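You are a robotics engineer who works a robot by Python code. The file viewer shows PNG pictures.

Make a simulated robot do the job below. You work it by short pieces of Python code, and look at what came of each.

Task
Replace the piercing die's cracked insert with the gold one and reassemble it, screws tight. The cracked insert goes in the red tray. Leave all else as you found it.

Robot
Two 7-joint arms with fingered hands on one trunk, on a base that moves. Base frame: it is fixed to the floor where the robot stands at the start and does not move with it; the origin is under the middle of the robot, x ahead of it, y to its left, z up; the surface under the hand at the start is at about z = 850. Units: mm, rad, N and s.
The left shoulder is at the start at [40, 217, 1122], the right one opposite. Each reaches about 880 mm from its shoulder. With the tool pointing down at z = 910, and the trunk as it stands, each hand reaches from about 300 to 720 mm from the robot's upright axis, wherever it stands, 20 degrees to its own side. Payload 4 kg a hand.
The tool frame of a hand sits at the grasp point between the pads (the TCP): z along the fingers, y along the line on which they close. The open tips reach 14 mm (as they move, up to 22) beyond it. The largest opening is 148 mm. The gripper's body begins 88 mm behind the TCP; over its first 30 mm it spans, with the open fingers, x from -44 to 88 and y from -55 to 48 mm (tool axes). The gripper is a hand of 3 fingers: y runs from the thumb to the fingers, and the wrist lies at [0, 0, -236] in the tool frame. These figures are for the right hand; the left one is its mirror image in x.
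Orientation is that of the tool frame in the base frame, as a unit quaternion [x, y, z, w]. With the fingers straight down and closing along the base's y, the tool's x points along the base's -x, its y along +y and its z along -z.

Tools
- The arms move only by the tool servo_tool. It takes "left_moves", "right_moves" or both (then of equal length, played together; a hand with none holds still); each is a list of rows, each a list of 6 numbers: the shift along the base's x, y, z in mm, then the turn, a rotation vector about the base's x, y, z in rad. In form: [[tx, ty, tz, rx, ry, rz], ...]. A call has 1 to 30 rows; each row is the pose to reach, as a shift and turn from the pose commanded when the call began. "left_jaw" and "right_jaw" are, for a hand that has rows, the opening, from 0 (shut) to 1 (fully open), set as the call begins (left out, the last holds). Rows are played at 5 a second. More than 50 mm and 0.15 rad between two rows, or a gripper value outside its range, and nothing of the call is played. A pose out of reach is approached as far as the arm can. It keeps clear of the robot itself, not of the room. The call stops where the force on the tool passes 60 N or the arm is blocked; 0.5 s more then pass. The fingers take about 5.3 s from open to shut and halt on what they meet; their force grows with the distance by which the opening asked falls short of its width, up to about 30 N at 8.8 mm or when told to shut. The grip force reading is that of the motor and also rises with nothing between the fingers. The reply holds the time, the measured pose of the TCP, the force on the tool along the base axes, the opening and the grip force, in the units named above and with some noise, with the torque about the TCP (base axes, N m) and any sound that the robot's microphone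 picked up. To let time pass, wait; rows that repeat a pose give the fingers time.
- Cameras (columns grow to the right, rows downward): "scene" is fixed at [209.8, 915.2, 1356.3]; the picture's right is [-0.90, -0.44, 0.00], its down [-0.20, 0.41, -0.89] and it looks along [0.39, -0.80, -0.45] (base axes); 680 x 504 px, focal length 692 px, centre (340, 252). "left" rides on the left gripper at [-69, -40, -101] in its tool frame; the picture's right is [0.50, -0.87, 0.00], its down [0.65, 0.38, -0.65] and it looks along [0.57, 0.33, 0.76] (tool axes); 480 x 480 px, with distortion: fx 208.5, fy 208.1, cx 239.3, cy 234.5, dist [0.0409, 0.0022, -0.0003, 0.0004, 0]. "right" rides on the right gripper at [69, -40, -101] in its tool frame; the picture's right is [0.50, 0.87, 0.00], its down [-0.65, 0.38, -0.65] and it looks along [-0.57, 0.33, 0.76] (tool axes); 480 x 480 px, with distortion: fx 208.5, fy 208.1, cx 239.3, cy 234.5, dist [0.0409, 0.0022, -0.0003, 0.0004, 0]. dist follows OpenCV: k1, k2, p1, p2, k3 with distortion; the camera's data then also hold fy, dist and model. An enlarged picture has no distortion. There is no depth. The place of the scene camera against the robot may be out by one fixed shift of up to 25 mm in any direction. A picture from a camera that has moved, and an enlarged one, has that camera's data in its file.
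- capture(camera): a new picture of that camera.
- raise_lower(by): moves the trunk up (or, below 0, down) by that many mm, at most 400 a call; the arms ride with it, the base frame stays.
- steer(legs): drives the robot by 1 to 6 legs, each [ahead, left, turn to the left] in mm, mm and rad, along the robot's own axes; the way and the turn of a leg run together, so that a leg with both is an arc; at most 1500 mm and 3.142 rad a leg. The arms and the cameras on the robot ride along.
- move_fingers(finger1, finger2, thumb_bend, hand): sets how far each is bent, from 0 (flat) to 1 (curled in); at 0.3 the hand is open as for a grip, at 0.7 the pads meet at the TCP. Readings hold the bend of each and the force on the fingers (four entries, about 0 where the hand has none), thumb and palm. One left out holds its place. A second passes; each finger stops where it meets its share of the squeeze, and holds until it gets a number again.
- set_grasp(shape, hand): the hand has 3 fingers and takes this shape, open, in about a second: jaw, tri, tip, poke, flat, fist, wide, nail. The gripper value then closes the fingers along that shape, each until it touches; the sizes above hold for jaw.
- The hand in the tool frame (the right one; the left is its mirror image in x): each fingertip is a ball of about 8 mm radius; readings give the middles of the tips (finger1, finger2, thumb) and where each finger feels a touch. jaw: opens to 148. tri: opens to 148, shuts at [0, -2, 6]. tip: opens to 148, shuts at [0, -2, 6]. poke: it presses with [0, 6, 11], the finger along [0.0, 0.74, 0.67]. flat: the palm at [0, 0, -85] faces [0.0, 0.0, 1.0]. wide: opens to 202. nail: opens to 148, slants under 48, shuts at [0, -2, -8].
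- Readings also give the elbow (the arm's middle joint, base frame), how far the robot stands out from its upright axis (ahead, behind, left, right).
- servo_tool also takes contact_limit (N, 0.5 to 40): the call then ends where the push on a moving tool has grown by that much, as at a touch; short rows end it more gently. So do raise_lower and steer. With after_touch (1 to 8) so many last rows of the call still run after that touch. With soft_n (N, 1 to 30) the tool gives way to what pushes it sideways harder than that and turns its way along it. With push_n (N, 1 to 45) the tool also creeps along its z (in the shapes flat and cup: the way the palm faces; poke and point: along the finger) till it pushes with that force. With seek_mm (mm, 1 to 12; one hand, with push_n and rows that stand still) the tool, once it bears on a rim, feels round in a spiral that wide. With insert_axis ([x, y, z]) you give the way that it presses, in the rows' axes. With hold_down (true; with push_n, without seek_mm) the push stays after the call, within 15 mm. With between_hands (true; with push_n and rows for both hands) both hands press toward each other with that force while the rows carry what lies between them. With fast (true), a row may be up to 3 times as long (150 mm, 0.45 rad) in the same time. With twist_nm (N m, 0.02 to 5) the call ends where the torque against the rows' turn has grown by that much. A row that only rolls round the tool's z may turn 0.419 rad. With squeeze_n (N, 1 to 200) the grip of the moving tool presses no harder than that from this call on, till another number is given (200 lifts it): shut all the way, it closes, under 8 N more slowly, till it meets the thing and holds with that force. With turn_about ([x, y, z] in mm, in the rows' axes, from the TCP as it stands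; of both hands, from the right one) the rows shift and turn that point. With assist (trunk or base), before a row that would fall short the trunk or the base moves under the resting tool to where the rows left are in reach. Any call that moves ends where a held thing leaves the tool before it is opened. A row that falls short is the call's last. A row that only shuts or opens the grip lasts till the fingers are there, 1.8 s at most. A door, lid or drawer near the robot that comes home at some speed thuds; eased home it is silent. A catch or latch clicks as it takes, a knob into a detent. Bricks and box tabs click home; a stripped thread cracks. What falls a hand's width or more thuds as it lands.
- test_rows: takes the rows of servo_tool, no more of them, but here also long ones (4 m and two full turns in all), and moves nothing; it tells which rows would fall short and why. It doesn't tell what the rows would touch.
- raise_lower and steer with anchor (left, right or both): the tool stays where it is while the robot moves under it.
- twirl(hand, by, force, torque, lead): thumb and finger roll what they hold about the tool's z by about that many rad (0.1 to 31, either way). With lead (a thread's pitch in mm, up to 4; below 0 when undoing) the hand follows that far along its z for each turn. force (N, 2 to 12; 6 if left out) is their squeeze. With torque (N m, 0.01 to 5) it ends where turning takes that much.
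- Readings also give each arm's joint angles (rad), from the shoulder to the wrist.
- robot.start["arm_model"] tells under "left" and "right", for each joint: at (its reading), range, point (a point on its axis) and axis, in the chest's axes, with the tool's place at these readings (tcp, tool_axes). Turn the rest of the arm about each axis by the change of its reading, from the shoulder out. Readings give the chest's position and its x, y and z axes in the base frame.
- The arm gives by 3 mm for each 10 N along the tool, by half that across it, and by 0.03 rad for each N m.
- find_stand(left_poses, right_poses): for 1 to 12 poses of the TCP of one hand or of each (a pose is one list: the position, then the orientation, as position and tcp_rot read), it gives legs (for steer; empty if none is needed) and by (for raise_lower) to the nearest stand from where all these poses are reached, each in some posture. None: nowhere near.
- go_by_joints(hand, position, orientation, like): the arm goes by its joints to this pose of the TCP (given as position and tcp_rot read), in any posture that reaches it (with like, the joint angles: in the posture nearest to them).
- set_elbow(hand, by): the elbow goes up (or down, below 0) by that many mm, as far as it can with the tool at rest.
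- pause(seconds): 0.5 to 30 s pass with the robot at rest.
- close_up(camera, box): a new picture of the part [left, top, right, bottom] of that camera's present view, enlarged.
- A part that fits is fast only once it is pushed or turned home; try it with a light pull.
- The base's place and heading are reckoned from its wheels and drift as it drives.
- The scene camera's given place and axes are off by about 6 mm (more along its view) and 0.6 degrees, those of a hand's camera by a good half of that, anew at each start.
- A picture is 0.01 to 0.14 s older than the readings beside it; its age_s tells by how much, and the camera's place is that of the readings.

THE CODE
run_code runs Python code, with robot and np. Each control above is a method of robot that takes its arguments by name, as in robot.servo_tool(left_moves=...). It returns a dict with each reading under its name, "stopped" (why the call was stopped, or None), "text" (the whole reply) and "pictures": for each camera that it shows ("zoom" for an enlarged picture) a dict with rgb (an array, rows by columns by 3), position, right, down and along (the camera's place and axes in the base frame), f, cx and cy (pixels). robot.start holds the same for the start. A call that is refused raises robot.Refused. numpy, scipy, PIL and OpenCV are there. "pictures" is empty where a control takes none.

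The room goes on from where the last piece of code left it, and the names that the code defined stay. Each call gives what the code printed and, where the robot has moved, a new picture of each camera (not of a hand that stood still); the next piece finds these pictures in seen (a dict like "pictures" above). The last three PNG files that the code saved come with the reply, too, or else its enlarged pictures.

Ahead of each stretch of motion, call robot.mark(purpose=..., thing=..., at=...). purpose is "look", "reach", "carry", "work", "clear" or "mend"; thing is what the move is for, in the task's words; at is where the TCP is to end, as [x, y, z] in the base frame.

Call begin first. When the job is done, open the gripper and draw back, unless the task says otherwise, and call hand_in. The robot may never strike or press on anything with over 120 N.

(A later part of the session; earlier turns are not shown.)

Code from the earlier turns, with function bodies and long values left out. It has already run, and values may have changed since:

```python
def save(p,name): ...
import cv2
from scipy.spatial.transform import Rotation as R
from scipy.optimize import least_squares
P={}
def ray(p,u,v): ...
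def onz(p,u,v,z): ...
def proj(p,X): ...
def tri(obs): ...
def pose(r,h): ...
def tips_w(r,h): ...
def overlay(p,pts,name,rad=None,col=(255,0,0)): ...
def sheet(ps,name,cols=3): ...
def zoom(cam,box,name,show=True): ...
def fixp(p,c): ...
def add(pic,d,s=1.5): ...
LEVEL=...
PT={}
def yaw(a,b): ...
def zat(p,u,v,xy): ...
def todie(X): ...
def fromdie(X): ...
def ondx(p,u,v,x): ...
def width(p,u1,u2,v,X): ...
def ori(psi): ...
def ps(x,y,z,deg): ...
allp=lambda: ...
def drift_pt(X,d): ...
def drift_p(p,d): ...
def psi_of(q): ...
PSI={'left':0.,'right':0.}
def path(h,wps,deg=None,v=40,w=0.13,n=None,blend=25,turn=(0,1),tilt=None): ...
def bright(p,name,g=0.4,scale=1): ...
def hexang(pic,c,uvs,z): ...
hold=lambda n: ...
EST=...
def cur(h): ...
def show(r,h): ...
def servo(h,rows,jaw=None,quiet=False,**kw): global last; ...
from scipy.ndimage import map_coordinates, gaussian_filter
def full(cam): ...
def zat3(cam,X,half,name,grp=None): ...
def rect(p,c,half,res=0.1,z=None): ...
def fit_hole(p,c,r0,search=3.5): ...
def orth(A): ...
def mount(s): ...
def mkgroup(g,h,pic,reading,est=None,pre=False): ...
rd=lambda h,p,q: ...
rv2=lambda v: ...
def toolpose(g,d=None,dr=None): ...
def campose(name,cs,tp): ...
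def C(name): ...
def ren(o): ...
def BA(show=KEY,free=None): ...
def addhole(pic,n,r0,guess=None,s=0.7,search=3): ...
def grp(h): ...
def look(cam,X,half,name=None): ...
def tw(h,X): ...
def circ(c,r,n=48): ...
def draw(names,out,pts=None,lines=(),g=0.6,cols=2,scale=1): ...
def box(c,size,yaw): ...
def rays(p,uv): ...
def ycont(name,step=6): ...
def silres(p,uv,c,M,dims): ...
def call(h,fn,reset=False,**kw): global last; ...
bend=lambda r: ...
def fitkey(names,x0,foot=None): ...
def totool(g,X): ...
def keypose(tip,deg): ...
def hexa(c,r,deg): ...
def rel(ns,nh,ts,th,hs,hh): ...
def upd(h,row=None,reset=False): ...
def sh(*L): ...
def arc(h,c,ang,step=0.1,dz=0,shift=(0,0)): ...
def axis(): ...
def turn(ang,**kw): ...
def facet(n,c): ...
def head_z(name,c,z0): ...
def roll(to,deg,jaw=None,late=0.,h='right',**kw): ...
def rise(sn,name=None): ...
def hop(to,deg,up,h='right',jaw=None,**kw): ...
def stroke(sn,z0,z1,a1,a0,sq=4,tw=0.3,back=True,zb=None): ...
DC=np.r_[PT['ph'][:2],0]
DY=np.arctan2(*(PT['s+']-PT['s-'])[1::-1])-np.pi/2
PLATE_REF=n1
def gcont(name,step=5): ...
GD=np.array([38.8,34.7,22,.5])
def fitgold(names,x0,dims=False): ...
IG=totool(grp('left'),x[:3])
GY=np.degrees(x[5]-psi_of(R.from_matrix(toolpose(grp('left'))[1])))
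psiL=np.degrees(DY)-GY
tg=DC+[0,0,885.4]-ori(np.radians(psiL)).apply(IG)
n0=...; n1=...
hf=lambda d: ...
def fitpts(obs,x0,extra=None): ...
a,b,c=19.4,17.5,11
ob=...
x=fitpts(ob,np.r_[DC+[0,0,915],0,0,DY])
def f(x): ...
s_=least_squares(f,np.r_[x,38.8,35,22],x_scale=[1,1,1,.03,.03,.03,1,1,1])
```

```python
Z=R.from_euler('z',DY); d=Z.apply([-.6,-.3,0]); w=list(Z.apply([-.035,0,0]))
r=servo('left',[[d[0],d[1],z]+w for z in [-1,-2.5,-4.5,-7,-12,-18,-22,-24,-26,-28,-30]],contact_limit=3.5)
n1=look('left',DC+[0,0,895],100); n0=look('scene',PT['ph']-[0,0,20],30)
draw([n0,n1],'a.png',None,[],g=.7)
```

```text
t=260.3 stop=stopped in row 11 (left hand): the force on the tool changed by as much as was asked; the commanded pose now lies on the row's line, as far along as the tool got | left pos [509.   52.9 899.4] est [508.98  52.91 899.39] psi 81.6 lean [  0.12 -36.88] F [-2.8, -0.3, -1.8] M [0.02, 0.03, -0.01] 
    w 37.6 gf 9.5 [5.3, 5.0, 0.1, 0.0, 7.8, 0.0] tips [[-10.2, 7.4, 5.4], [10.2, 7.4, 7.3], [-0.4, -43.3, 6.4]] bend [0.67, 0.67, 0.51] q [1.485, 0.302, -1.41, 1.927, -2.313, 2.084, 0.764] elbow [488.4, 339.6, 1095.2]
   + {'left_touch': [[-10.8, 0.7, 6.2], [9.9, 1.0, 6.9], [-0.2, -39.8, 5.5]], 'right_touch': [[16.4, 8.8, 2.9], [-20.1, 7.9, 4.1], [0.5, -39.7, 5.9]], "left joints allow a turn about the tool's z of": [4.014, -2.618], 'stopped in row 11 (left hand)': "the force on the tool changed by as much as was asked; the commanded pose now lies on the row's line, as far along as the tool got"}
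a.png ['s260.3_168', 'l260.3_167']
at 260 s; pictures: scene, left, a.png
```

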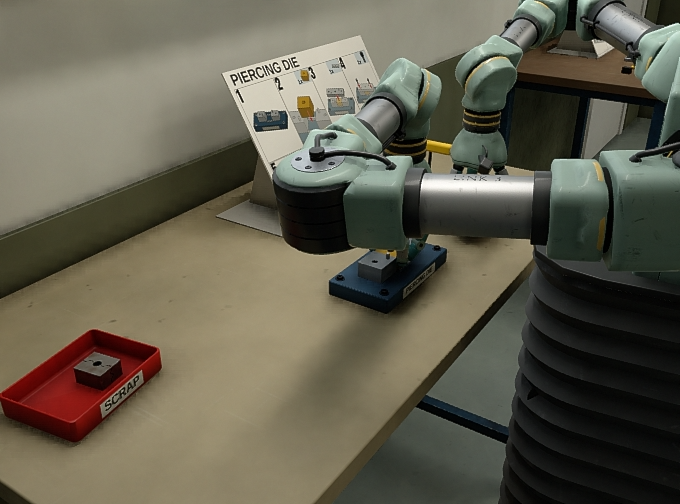

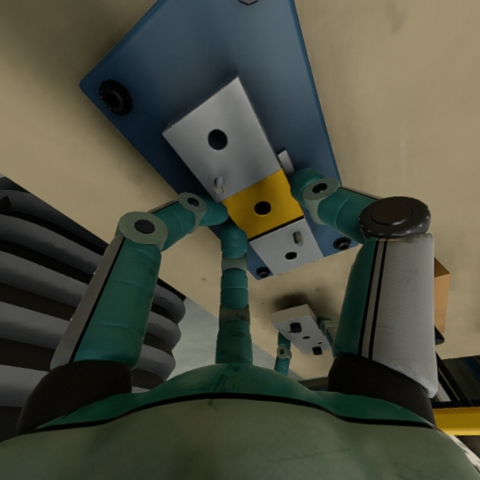

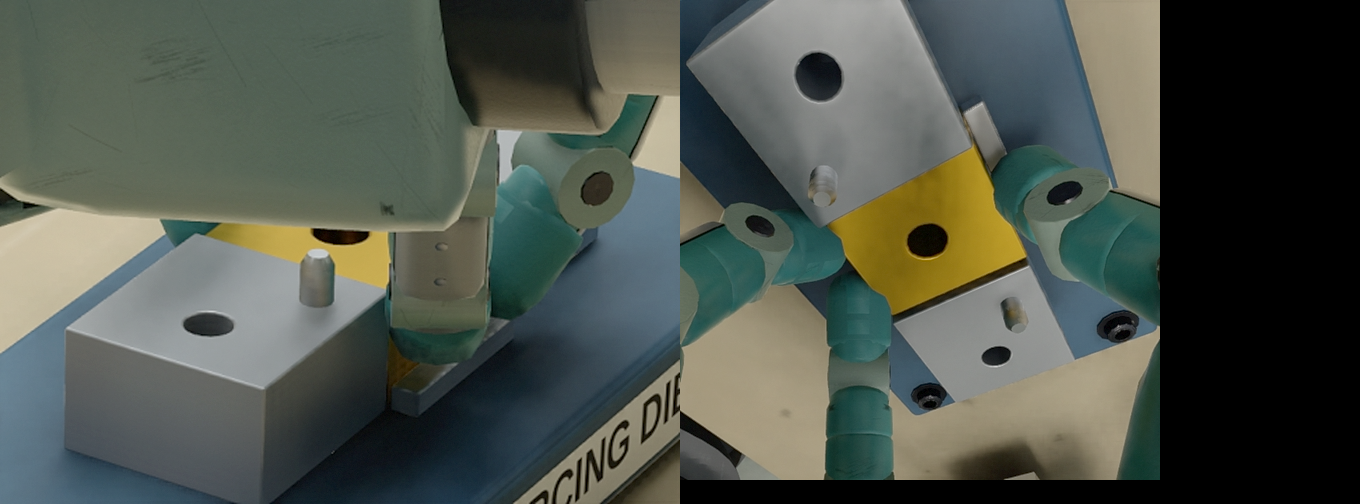

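```python
robot.mark(purpose='clear',thing='gold insert',at=[590,357,1150])
r=call('left','move_fingers',hand='left',finger1=bend(22),finger2=bend(22),thumb_bend=bend(52))
p0=EST['left'][0].copy()
rows=path('left',[p0+[0,0,70],[590,357,1150]],0,blend=35,turn=(.12,1))
t=robot.test_rows(left_moves=rows)['text']; print(t)
r=servo('left',rows)
n0=look('scene',PT['ph']-[0,0,20],38); draw([n0],'b.png',[PT['ci']],g=.6,scale=2)
n1=look('right',tw('right',[0,-15,-1]),100); draw([PLATE_REF,n1],'a.png')
```

```text
t=261.5 stop=None | left pos [509.4  53.  899.5] est [509.19  52.95 899.44] psi 81.6 lean [ -1.16 -35.34] F [-0.86, 0.21, -0.11] M [0.01, 0.01, -0.02] 
    w 52.0 gf 0.0 [0.0, 0.1, 0.1, 0.1, 0.1, 0.0] tips [[-19.5, 10.2, 6.3], [18.5, 11.2, 7.2], [-0.4, -53.1, 5.3]] bend [0.62, 0.62, 0.46] q [1.485, 0.304, -1.41, 1.929, -2.314, 2.084, 0.764] elbow [488.4, 339.6, 1095.2]
   + {'right_touch': [[16.7, 8.7, 3.4], [-20.3, 8.1, 3.5], [0.0, -39.9, 5.8]]}
every row is in reach
left fingertips at the last pose, as now bent (base frame): [[608.0, 368.0, 1145.0], [570.0, 368.0, 1144.0], [589.0, 304.0, 1145.0]]
t=265.7 stop=None | left pos [ 589.   354.7 1151.6] est [ 589.04  354.78 1151.54] psi -0.0 lean [-2. -2.] F [0.6, 0.3, -0.6] M [-0.03, -0.03, 0.02] 
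    w 52.0 gf 0.0 [0.0, 0.0, 0.0, 0.0, 0.0, 0.0] tips [[-19.5, 10.2, 6.3], [19.0, 12.2, 5.7], [-0.4, -53.1, 5.3]] bend [0.62, 0.62, 0.46] q [2.292, 0.752, -1.906, 1.395, -1.943, 2.313, -1.798] elbow [351.3, 487.9, 1303.4]
   + {'right_touch': [[16.8, 8.4, 3.3], [-19.8, 7.8, 4.2], [-0.3, -40.5, 5.1]], "left joints allow a turn about the tool's z of": [1.222, -5.061]}
b.png ['s265.7_169']
a.png ['r221.3_141', 'r265.7_170']
at 266 s; pictures: scene, left, b.png, a.png
```

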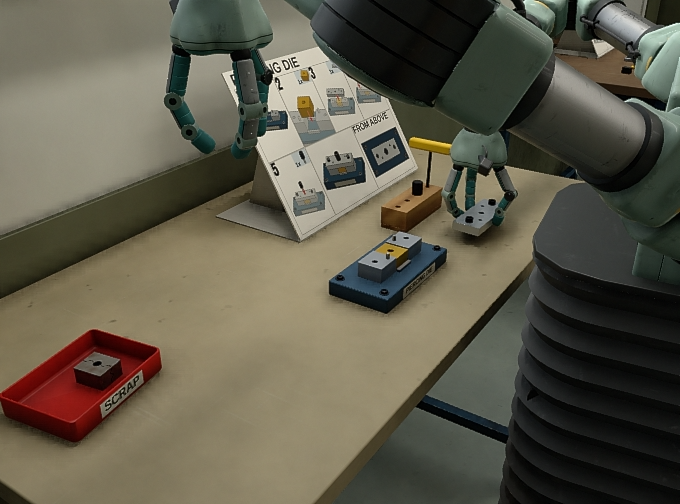

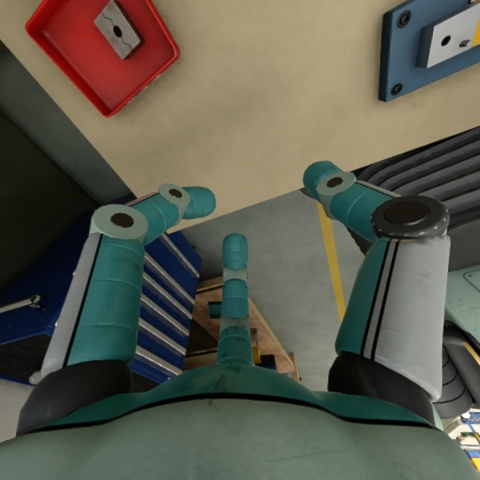

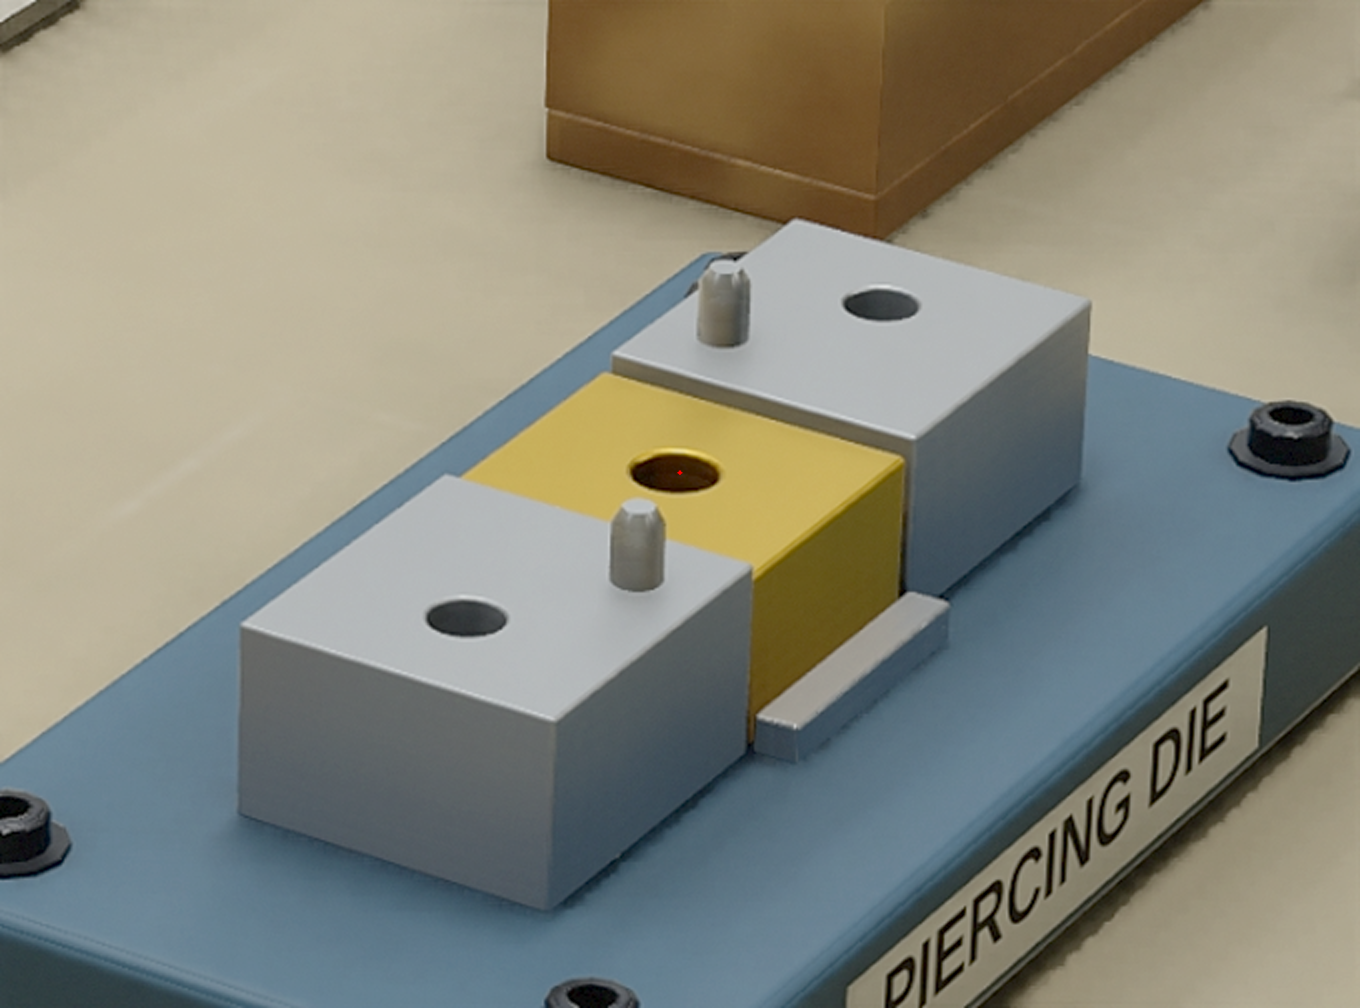

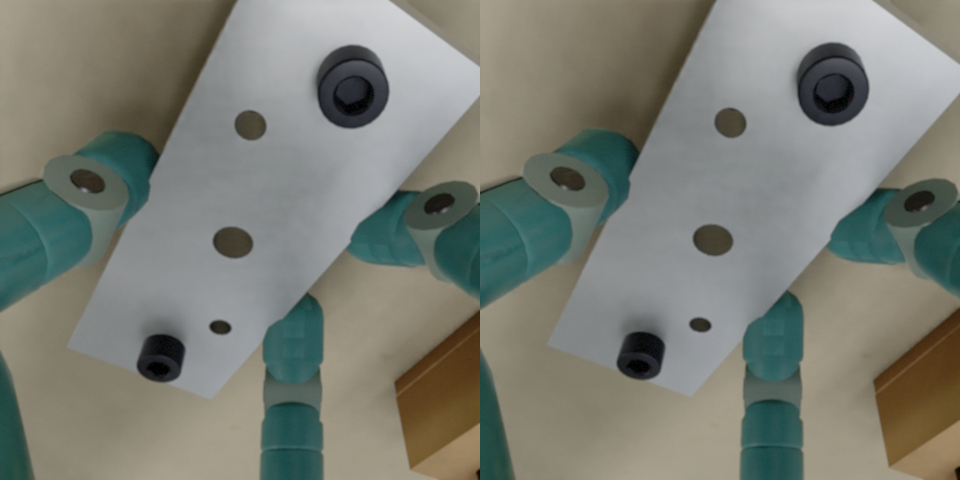

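```python
PM={k:todie(PT[k])-[0,0,PT['ph'][2]] for k in ['pl++','pl-+','pl--','pl+-','d+','d-','ph']}
for k in PM: print(k,PM[k])
n2=look('scene',[455,-170,885],42)
ob=[(n1,PM['d+'],np.array([250.5,122.5])),(n1,PM['ph'],np.array([233,240])),(n1,PM['d-'],np.array([220.5,324.5])),(n1,PM['pl--'],np.array([67,345])),(n1,PM['pl+-'],np.array([212,397])),
    (n2,PM['pl++'],np.array([192,301])),(n2,PM['pl-+'],np.array([350,344])),(n2,PM['d+'],np.array([357,293])),(n2,PM['ph'],np.array([363.5,250])),(n2,PM['d-'],np.array([370,209]))]
x=fitpts(ob,np.r_[450,-172,883,0,0,DY])
def refine_plate(x,nh,ns,corners=()):
    M=rv2([x[3],x[4],0])@rv2([0,0,x[5]]); ob=list(corners)
    for n in [nh,ns]:
        for k,rr in [('d+',3.3),('ph',5),('d-',3.3)]:
            c,d,e=fit_hole(C(n),x[:3]+M@PM[k],rr,2)
            if e<.15 and abs(d-2*rr)<.9: ob+=[(n,PM[k],proj(C(n),c)[0])]*3
            else: print('rej',n,k,d,e)
    return fitpts(ob,x)
x=refine_plate(x,n1,n2,[o for o in ob if np.abs(o[1]).max()>50])
def platelines(x):
    M=rv2([x[3],x[4],0])@rv2([0,0,x[5]]); return [np.array([x[:3]+M@PM[k] for k in ['pl++','pl-+','pl--','pl+-','pl++']]+[x[:3]+M@(PM[k]-[0,0,14.2]) for k in ['pl++','pl-+','pl--']])]
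draw([n2,n1],'a.png',None,platelines(x))
g=grp('right'); p,M=toolpose(g); PLT=((x[:3]-p)@M, M.T@rv2([x[3],x[4],0])@rv2([0,0,x[5]])); print(PLT)
```

```text
pl++ [23.85 62.44 -0.01]
pl-+ [-24.    61.92  -0.03]
pl-- [-23.89 -62.14  -0.02]
pl+- [ 24.06 -62.11  -0.01]
d+ [-11.02  28.99  -0.02]
d- [ 11.01 -29.07  -0.02]
ph [-0.02 -0.04 -0.  ]
die frame [ -47.53 -230.12  886.91] tilt [ 1.38 -1.25] yaw -0.7967616293844358 rms 1.0765856072224602
rej s265.7_171 d+ 7.93 0.25
rej s265.7_171 ph 14.13 0.3
die frame [ -47.45 -230.67  886.05] tilt [ 1.67 -1.07] yaw -0.882246247299788 rms 0.6326502371145553
a.png ['s265.7_171', 'r265.7_170']
(array([ -0.04, -16.32,  -2.82]), array([[-0.02,  1.  , -0.03],
       [ 1.  ,  0.02, -0.01],
       [-0.01, -0.03, -1.  ]]))
at 266 s; pictures: a.png
```

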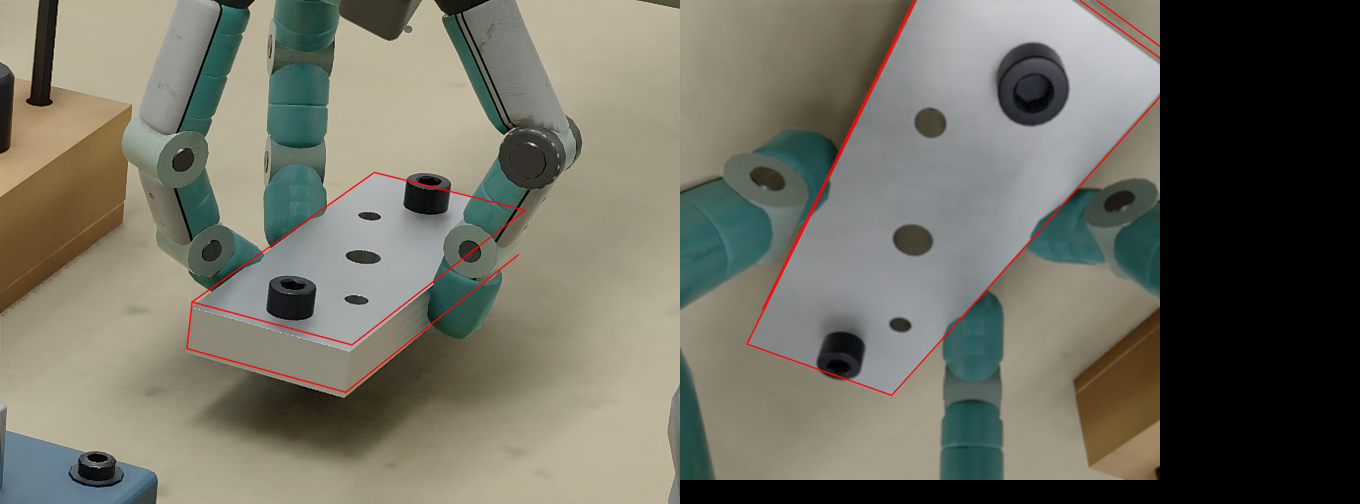

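```python
ob=[o for o in ob if o[0]==n1]+[(n2,PM[k],np.array(uv)) for k,uv in {'pl++':(191,307.5),'pl-+':(349,351),'d+':(356.5,299.5),'ph':(363,257),'d-':(369.5,215.5)}.items()]
x=fitpts(ob,x); x=refine_plate(x,n1,n2,[o for o in ob if np.abs(o[1]).max()>50])
PLT=((x[:3]-p)@M, M.T@rv2([x[3],x[4],0])@rv2([0,0,x[5]]))
Rt=R.from_matrix(rv2([0,0,DY])@PLT[1].T); psi=np.degrees(psi_of(Rt))%360; tl=(Rt*ori(np.radians(psi)).inv()).as_rotvec(); tg=PT['ph']-Rt.apply(PLT[0]); print(PLT[0],psi,tl,tg)
robot.mark(purpose='carry',thing='stripper plate of the piercing die',at=list(tg))
p0=EST['right'][0].copy()
r=servo('right',path('right',[p0+[0,0,68],tg+[0,-2,38],tg+[0,-1.8,13]],psi,tilt=tl,v=26,blend=[30,14]))
def platex():
    p,M=toolpose(grp('right')); Q=M@PLT[1]; a=np.arctan2(Q[1,0],Q[0,0]); return np.r_[p+M@PLT[0],R.from_matrix(Q@rv2([0,0,-a])).as_rotvec()[:2],a]
n1=look('right',tw('right',[0,-15,-1]),100); n2=look('scene',PT['ph'],42)
x=refine_plate(platex(),n1,n2)
draw([n2,n1],'a.png',None,platelines(x))
```

```text
die frame [ -47.11 -231.32  884.93] tilt [ 0.57 -1.19] yaw -0.9348352468074559 rms 0.41649280719278414
die frame [ -47.14 -231.41  884.89] tilt [ 0.59 -1.17] yaw -0.9694200852630933 rms 0.3242169521649847
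[ -0.77 -16.01  -1.66] 263.2494674551829 [-0.01  0.02 -0.  ] [542.8   49.43 910.82]
t=269.6 stop=None | right pos [544.4  47.5 922.4] est [544.24  47.51 922.54] psi -97.1 lean [-17.64 -10.25] F [0.3, -0.3, -7.5] M [0.01, -0.07, 0.01] 
    w 55.3 gf 17.9 [13.0, 11.4, 0.0, 0.0, 24.4, 0.1] tips [[17.1, 13.3, 3.5], [-20.0, 12.4, 4.4], [-0.7, -44.0, 6.2]] bend [0.64, 0.62, 0.51] q [1.906, 0.183, -1.894, 1.714, -1.707, 1.538, -2.046] elbow [476.4, -211.6, 1231.4]
   + {'right_touch': [[17.0, 9.7, 2.7], [-19.4, 8.2, 4.1], [0.4, -39.5, 5.8]], "right joints allow a turn about the tool's z of": [5.585, -0.873]}
die frame [  1.95  -1.59 924.2 ] tilt [  17.49 -179.08] yaw -14.549457587273432 rms 0.6604534036680364
a.png ['s269.6_173', 'r269.6_172']
at 270 s; pictures: scene, right, a.png
```

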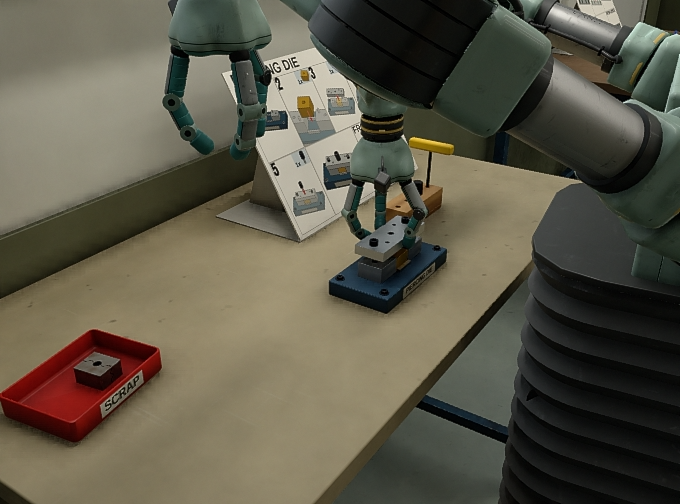

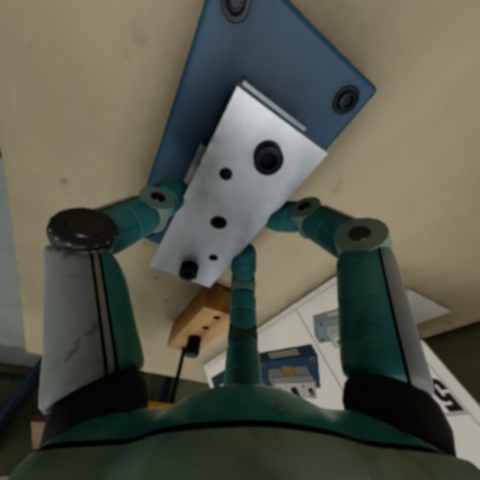

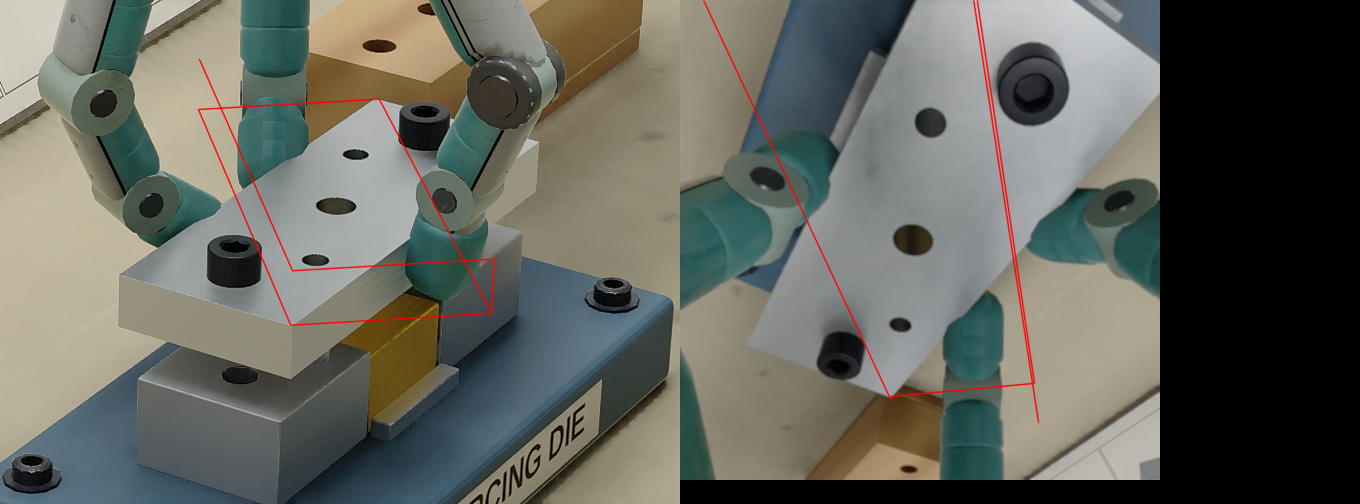

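```python
n3=look('right',fromdie([0,62,905]),55)
draw([n3],'a.png',[PT['B+o-'],fromdie([20.1,61.3,898.35])],scale=2,g=.8)
```

```text
a.png ['r269.6_174']
at 270 s; pictures: a.png
```

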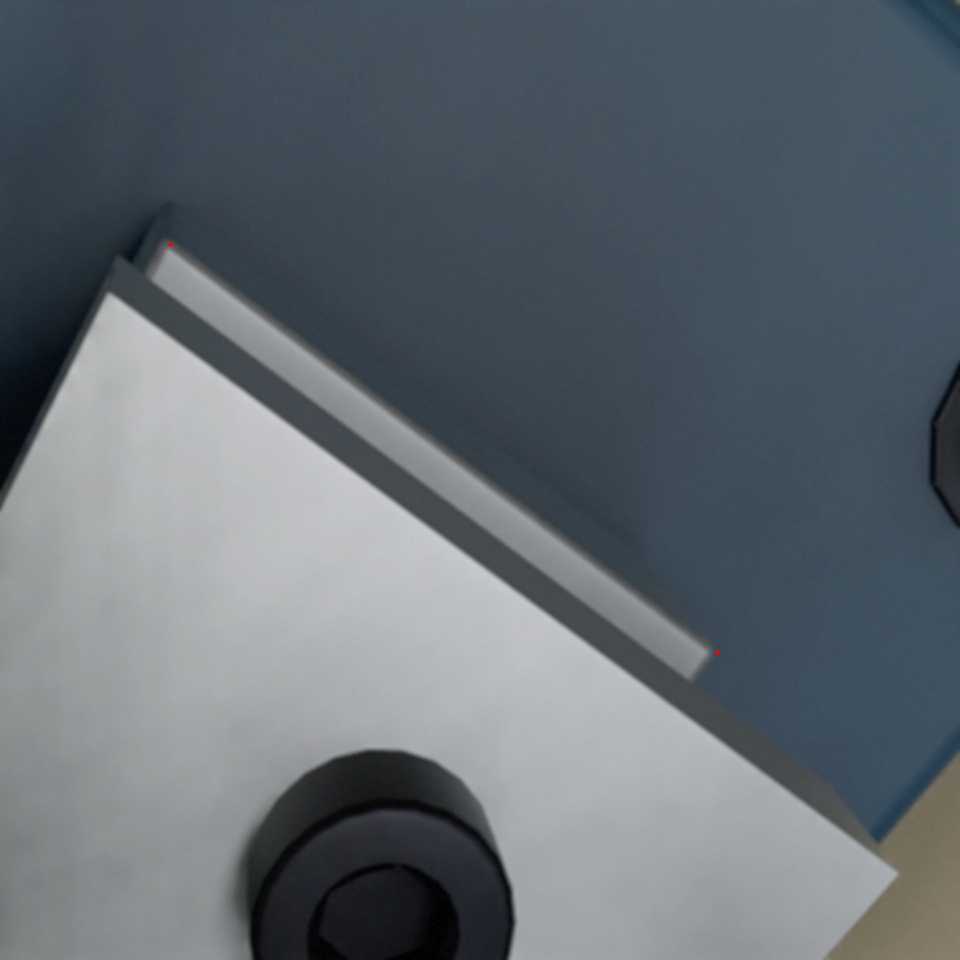

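```python
cs=[(n3,PM['pl-+'],np.array([54.5,146])),(n3,PM['pl++'],np.array([449.5,436.5])),(n1,PM['pl--'],np.array([67,345])),(n1,PM['pl+-'],np.array([212,397]))]+[(n2,PM[k],np.array(uv)) for k,uv in {'pl++':(119,274),'pl-+':(293,325),'pl--':(538.5,141),'pl+-':(377,99)}.items()]
x=refine_plate(platex(),n1,n2,cs)
print('block corners seen',todie(onz(C(n3),84,119.5,898.35)),todie(onz(C(n3),357.5,325,898.35)))
print('move',PT['ph']-x[:3])
```

```text
die frame [  1.92  -1.67 924.21] tilt [ 0.07 -0.19] yaw -0.1639335196788342 rms 1.047997986933489
block corners seen [-19.73  61.34 898.35] [ 19.88  61.32 898.35]
move [ -1.7    1.88 -11.43]
at 270 s; pictures: none, as the robot has not moved
```

```python
dx,dy=-1.8,1.6
r=servo('right',[[dx,dy,z,0,0.002,.003] for z in [-.2,-1,-2.5,-4,-5.5,-7,-9,-11,-12.5]],contact_limit=8)
n1=look('right',tw('right',[0,-15,-1]),100); n2=look('scene',PT['ph'],42)
draw([n2,n1],'a.png',None,platelines(np.r_[PT['ph'],0,0,DY]))
```

```text
t=271.8 stop=None | right pos [543.   49.5 911.9] est [542.72  49.3  910.96] psi -96.6 lean [-23.57 -15.65] F [2.5, 1.9, -5.5] M [0.04, -0.14, -0.07] 
    w 55.4 gf 18.1 [13.9, 11.9, 0.1, 0.0, 23.4, 0.1] tips [[17.1, 13.3, 3.5], [-20.0, 12.4, 4.4], [-0.7, -44.0, 6.2]] bend [0.64, 0.62, 0.51] q [1.887, 0.176, -1.904, 1.721, -1.719, 1.525, -2.032] elbow [477.4, -206.7, 1228.1]
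   + {'right_touch': [[16.8, 9.0, 2.5], [-19.9, 7.9, 4.5], [0.2, -38.9, 6.2]], "right joints allow a turn about the tool's z of": [5.585, -0.873]}
a.png ['s271.8_176', 'r271.8_175']
at 272 s; pictures: scene, right, a.png
```

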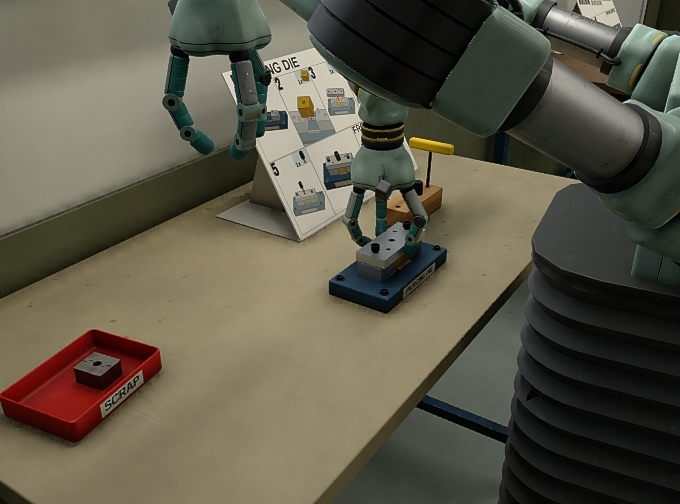

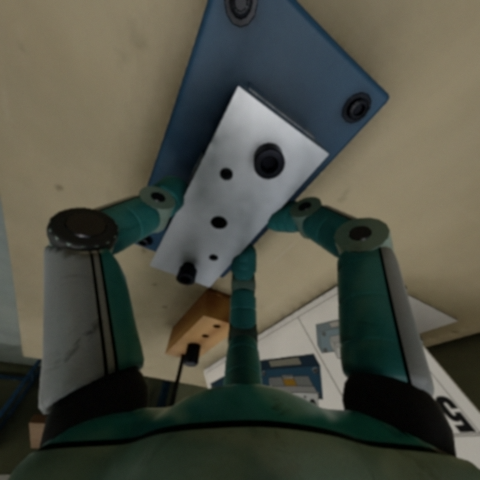

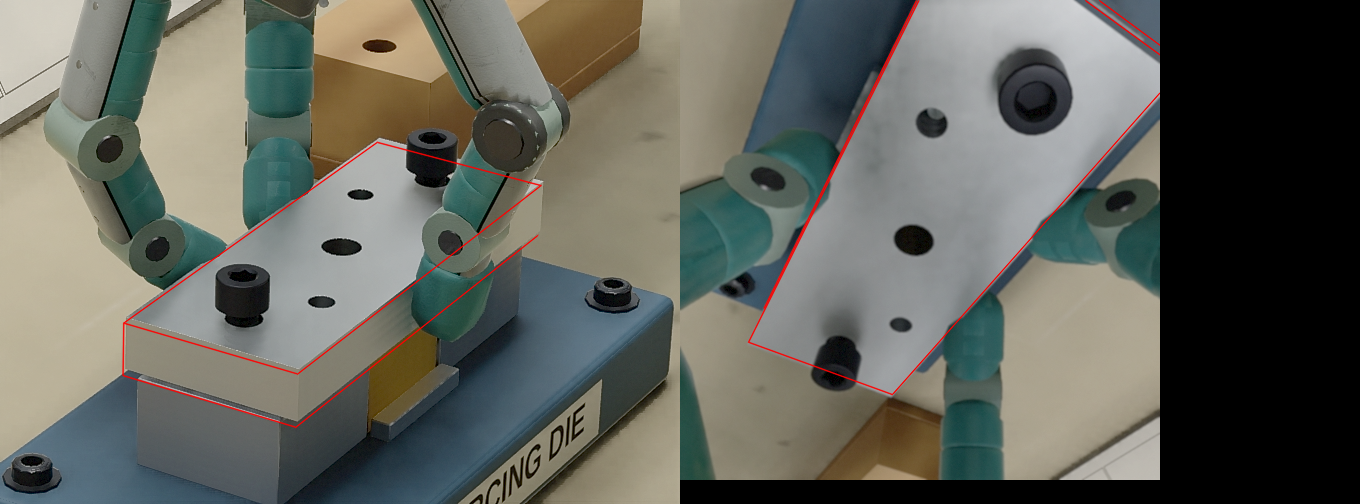

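```python
r=servo('right',sh([.5,.4,-1.5],[.5,.4,-3],[.5,.4,-4.2])); 
n2=look('scene',PT['ph'],42)
p0=EST['right'][0].copy()
robot.mark(purpose='clear',thing='stripper plate of the piercing die',at=list(p0+[0,0,42]))
r=servo('right',sh([0,0,1]),jaw=90)
sp=PT['s+']; s=PT['s-']
robot.mark(purpose='reach',thing='screws',at=[sp[0],sp[1],929.5])
r=servo('right',sh([0,0,8],[0,0,24],[-1,3,38]),quiet=True)
r=servo('right',path('right',[[sp[0],sp[1],958],[sp[0],sp[1],945]],305,n=12,blend=12),jaw=23,quiet=True)
r=servo('right',path('right',[[sp[0],sp[1],929.3]],305,n=4))
n0=look('scene',PT['ph'],42); n1=look('right',sp,45)
draw([n2,n1,n0],'a.png',[tw('right',[0,0,4])],platelines(np.r_[PT['ph'],0,0,DY]))
```

```text
t=272.6 stop=None | right pos [541.2  49.4 910.1] est [541.6   49.46 909.43] psi -96.6 lean [-25.06 -16.95] F [3.1, 0.8, 3.4] M [0.0, 0.01, -0.04] 
    w 55.7 gf 17.4 [14.8, 12.4, 0.0, 0.0, 23.8, 0.0] tips [[17.1, 13.3, 3.5], [-19.5, 12.8, 2.6], [-0.7, -44.0, 6.2]] bend [0.64, 0.62, 0.51] q [1.883, 0.176, -1.906, 1.716, -1.719, 1.524, -2.037] elbow [478.7, -211.5, 1222.5]
   + {'right_touch': [[16.6, 8.6, 2.7], [-19.7, 7.7, 3.4], [0.3, -39.1, 6.4]], "right joints allow a turn about the tool's z of": [5.585, -0.873]}
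t=273.4 stop=None | right pos [540.7  48.5 908.8] est [541.19  49.02 909.68] psi -96.6 lean [-23.41 -12.83] F [-0.6, -0.5, -0.8] M [0.03, -0.01, 0.01] 
    w 67.9 gf 0.0 [0.1, 0.0, 0.0, 0.0, 0.0, 0.1] tips [[21.5, 18.2, 3.9], [-25.3, 16.7, 3.7], [-0.6, -49.9, 4.8]] bend [0.6, 0.58, 0.48] q [1.88, 0.176, -1.906, 1.723, -1.726, 1.517, -2.025] elbow [477.3, -209.6, 1225.1]
   + {"right joints allow a turn about the tool's z of": [5.585, -0.873]}
t=278.8 stop=None | right pos [534.6  96.3 929.4] est [533.96  96.69 929.35] psi -55.0 lean [-1.85 -3.55] F [0.6, 0.2, -0.6] M [0.01, -0.01, 0.01] 
    w 23.2 gf 0.1 [0.0, 0.1, 0.1, 0.0, 0.0, 0.1] tips [[17.2, 9.7, 6.2], [-16.9, 10.5, 6.2], [-0.4, -19.1, 6.3]] bend [0.63, 0.64, 0.64] q [1.92, 0.068, -1.878, 1.655, -1.679, 1.518, -2.714] elbow [476.6, -169.5, 1239.1]
   + {"right joints allow a turn about the tool's z of": [6.283, -0.175]}
a.png ['s272.6_177', 'r278.8_179', 's278.8_178']
at 279 s; pictures: scene, right, a.png
```

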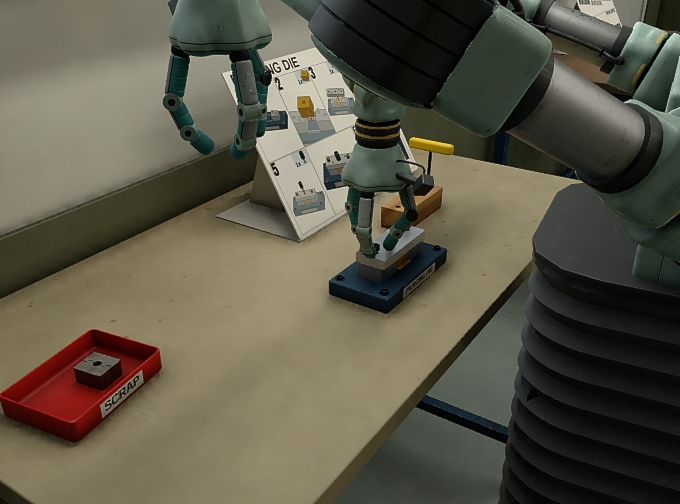

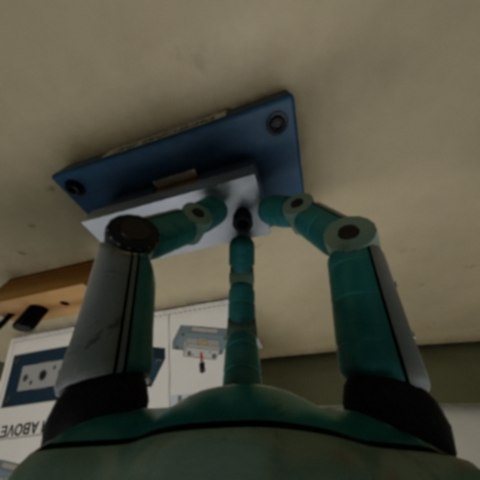

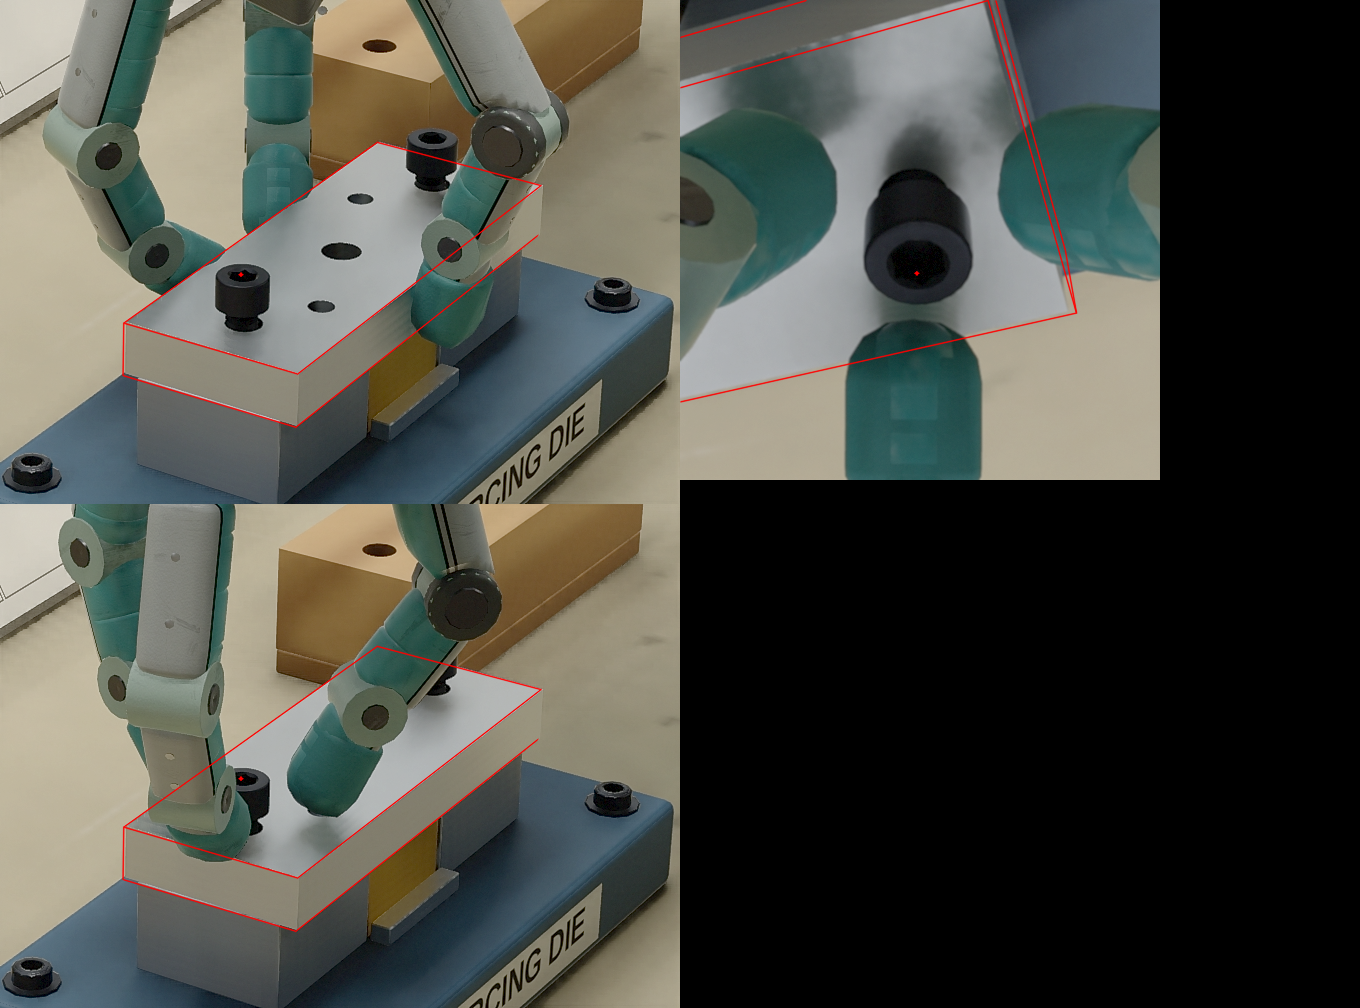

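```python
def stroke_in(sn,z0,z1,a1,sq=4,tw=0.15):
    s=PT[sn]
    if PSI['right']<np.radians(280): roll([s[0],s[1],z0],305,quiet=True)
    st_=stroke(sn,z0,z1,a1,0,sq=sq,tw=tw,back=False)
    servo('right',hold(1),jaw=20,quiet=True)
    return st_,look('scene',s+[0,0,4],14)
robot.mark(purpose='work',thing='screws',at=[sp[0],sp[1],928])
st_,n=stroke_in('s+',929.3,928.0,-16)
draw([n,look('right',sp,45)],'a.png',[sp+[0,0,k] for k in range(6)],g=.5)
```

```text
end [533.3, 98.0, 928.1] psi -16 w 7.4 8.0 F [-1.6, 0.6, 2.2] M [0.01, 0.01, 0.02] [5.3, 3.7, 0.0, 0.1, 4.5, 0.1] [[5.4, 4.2, 7.4], [-4.9, 3.1, 7.4], [-0.8, -5.9, 6.7]] None {}
a.png ['s284.7_180', 'r284.7_181']
at 285 s; pictures: scene, right, a.png
```

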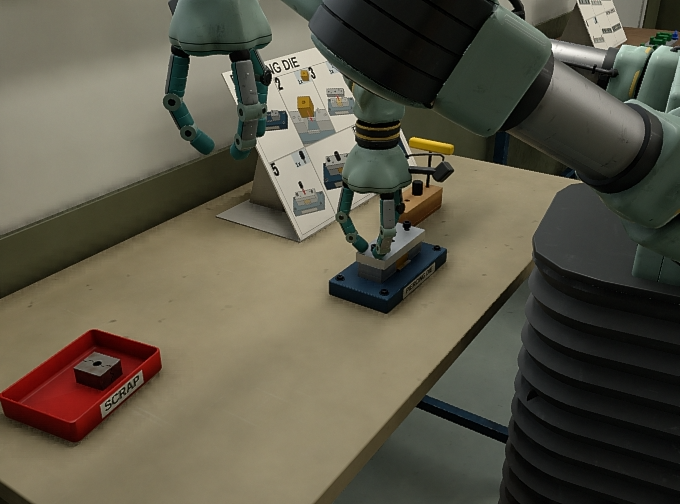

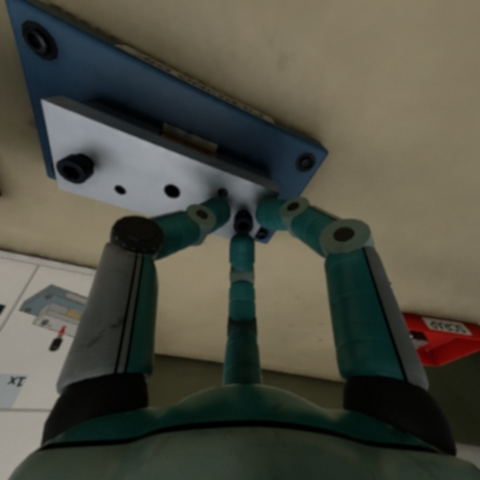

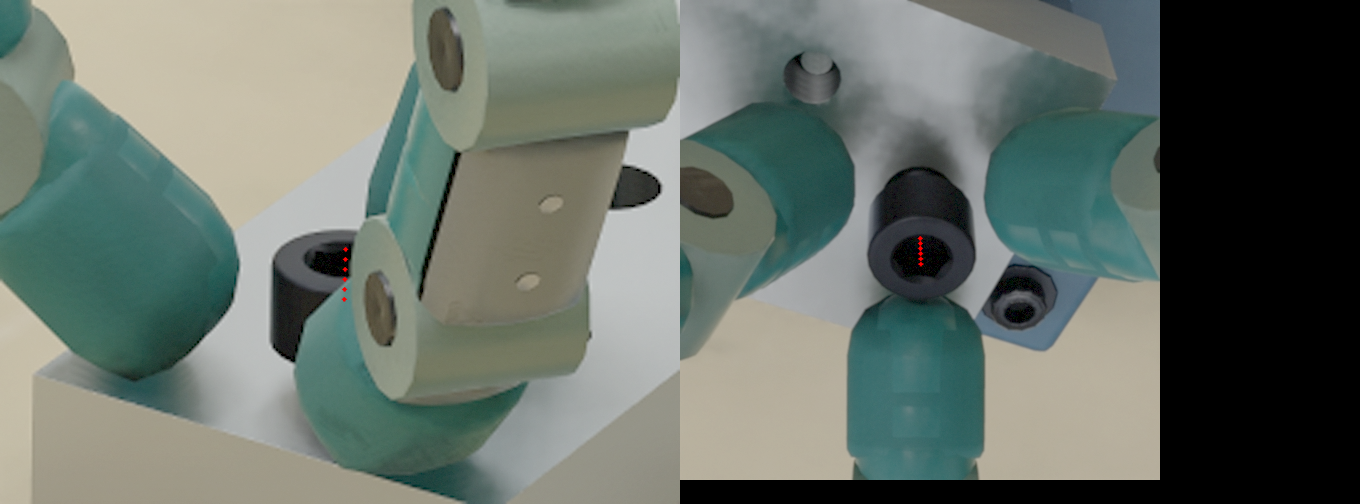

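```python
ns=[]
for z0,z1,a in [(929,928.4,-27),(928.8,928.4,-27),(928.6,928.3,-16)]:
    st_,n=stroke_in('s+',z0,z1,a); ns.append(n)
    if st_: break
draw(ns+[look('right',sp,45)],'a.png',[sp+[0,0,k] for k in range(6)],g=.5)
```

```text
end [533.0, 96.5, 927.2] psi -27 w 8.3 10.4 F [0.6, -0.6, 0.8] M [0.03, 0.0, 0.04] [3.1, 3.8, 0.0, 0.0, 2.7, 0.1] [[5.5, 3.5, 7.1], [-5.1, 3.1, 6.4], [0.0, -5.9, 6.7]] None {}
  end [533.2, 97.7, 927.7] psi -27 w 8.8 8.8 F [-0.6, -1.5, 2.9] M [-0.07, 0.04, 0.03] [3.6, 2.1, 0.0, 0.1, 8.6, 0.0] [[4.8, 3.4, 5.2], [-5.8, 2.1, 5.0], [0.2, -9.7, 10.5]] None {}
  end [532.8, 97.1, 927.6] psi -16 w 9.5 9.9 F [-1.8, 0.1, -0.3] M [0.02, -0.02, 0.02] [3.2, 1.8, 0.0, 0.0, 3.6, 0.0] [[5.5, 4.1, 6.3], [-5.2, 2.1, 5.4], [-0.2, -6.4, 7.6]] None {}
a.png ['s293.9_182', 's304.2_183', 's313.8_184', 'r313.8_185']
at 314 s; pictures: scene, a.png
```

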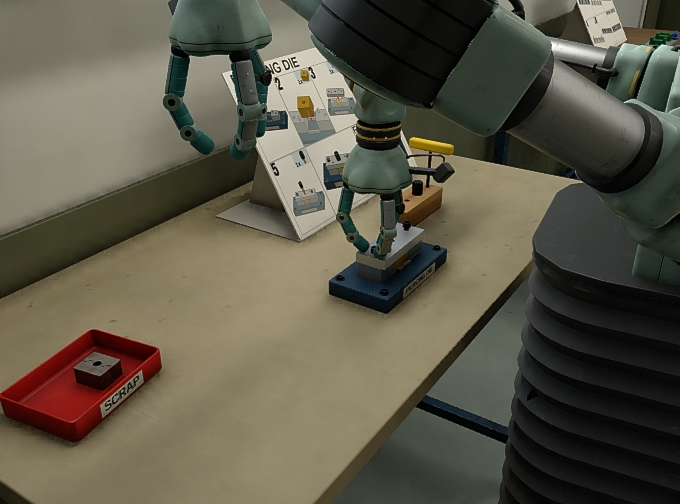

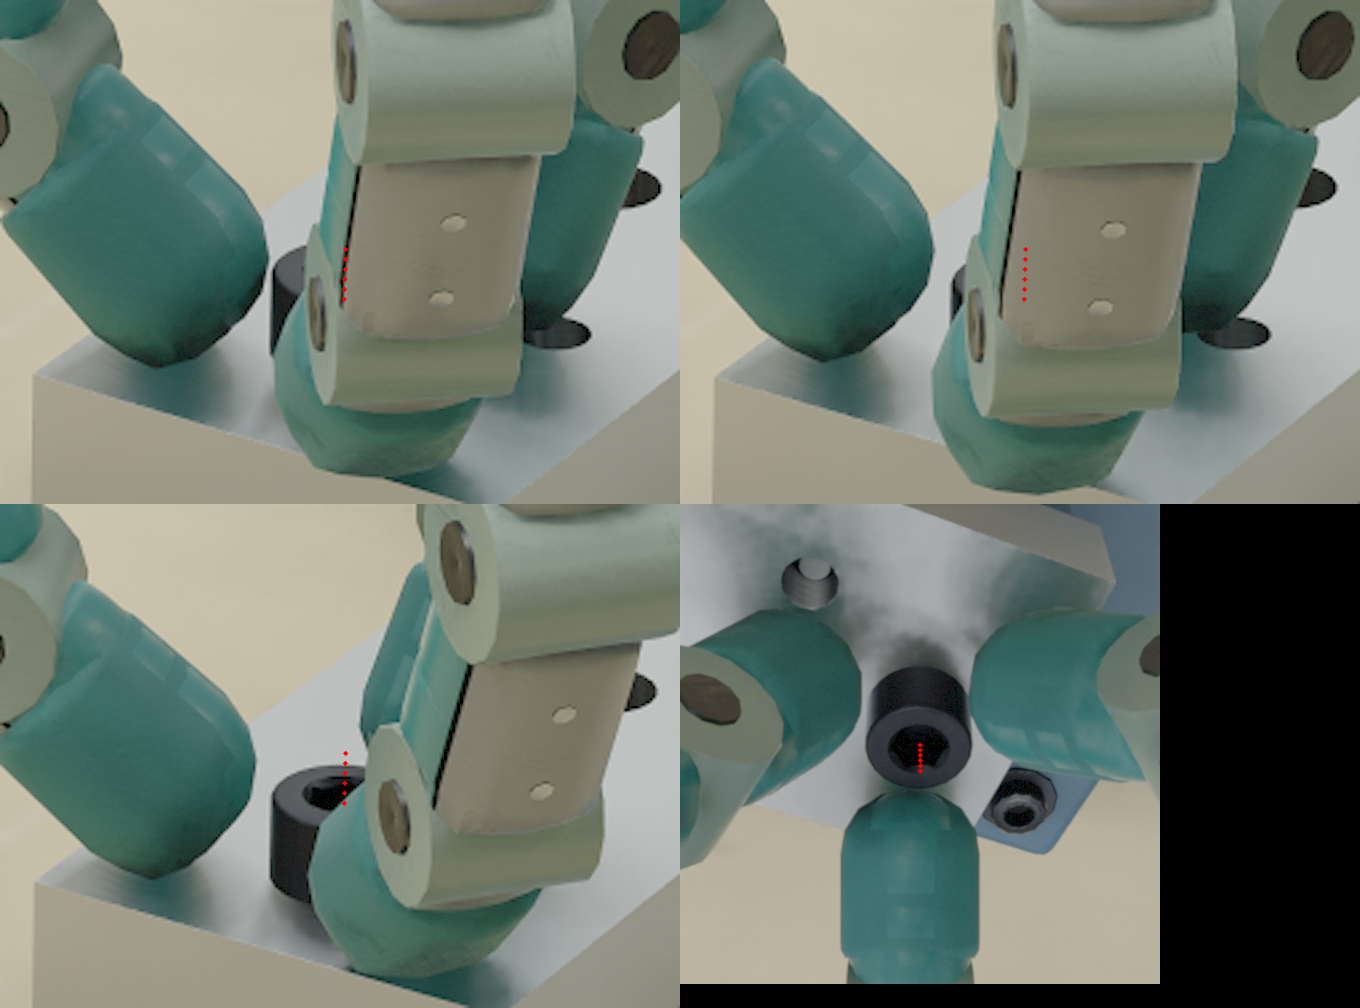

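```python
SPHEX=look('right',sp+[0,0,.7],22)
robot.mark(purpose='reach',thing='screws',at=[s[0],s[1],929.4])
r=hop([s[0],s[1]+.5,929.4],305,951,jaw=24)
robot.mark(purpose='work',thing='screws',at=[s[0],s[1],928])
st_,n=stroke_in('s-',929.3,928.0,-16)
draw([n,look('right',s,45),look('scene',sp+[0,0,4],14),SPHEX],'a.png',[s+[0,0,k] for k in range(6)],g=.45)
```

```text
t=320.2 stop=None | right pos [521.1   3.4 929.1] est [520.97   3.57 929.16] psi -135.2 lean [5.55 2.28] F [-0.5, 0.2, -0.2] M [0.0, 0.03, 0.04] 
    w 24.6 gf 0.0 [0.0, 0.0, 0.0, 0.0, 0.0, 0.0] tips [[16.0, 10.2, 6.3], [-16.6, 8.3, 4.7], [-0.2, -19.2, 5.3]] bend [0.64, 0.64, 0.63] q [1.934, 0.325, -1.888, 1.911, -1.754, 1.52, -1.306] elbow [462.2, -261.8, 1240.4]
   + {"right joints allow a turn about the tool's z of": [4.887, -1.571]}
rows 30 4.2
t=321.8 stop=None | right pos [520.5   5.3 929.9] est [520.48   4.88 929.7 ] psi -54.8 lean [0.92 1.78] F [-0.3, -0.3, 0.4] M [0.0, -0.01, -0.01] 
    w 24.6 gf 0.1 [0.0, 0.0, 0.0, 0.1, 0.0, 0.0] tips [[16.0, 10.2, 6.3], [-16.6, 8.3, 4.7], [-0.2, -19.2, 5.3]] bend [0.64, 0.64, 0.63] q [1.974, 0.307, -1.941, 1.909, -1.695, 1.456, -2.697] elbow [462.2, -257.5, 1252.2]
   + {"right joints allow a turn about the tool's z of": [6.283, -0.175]}
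  end [519.9, 5.5, 928.9] psi -16 w 11.0 12.0 F [-0.8, -2.8, 0.5] M [-0.04, 0.01, 0.02] [2.3, 2.1, 0.0, 0.0, 4.2, 0.0] [[4.0, 3.2, 6.2], [-5.9, 2.1, 4.9], [0.6, -6.2, 7.3]] None {}
a.png ['s328.3_187', 'r328.3_188', 's328.3_189', 'r313.8_186']
at 328 s; pictures: scene, right, a.png
```

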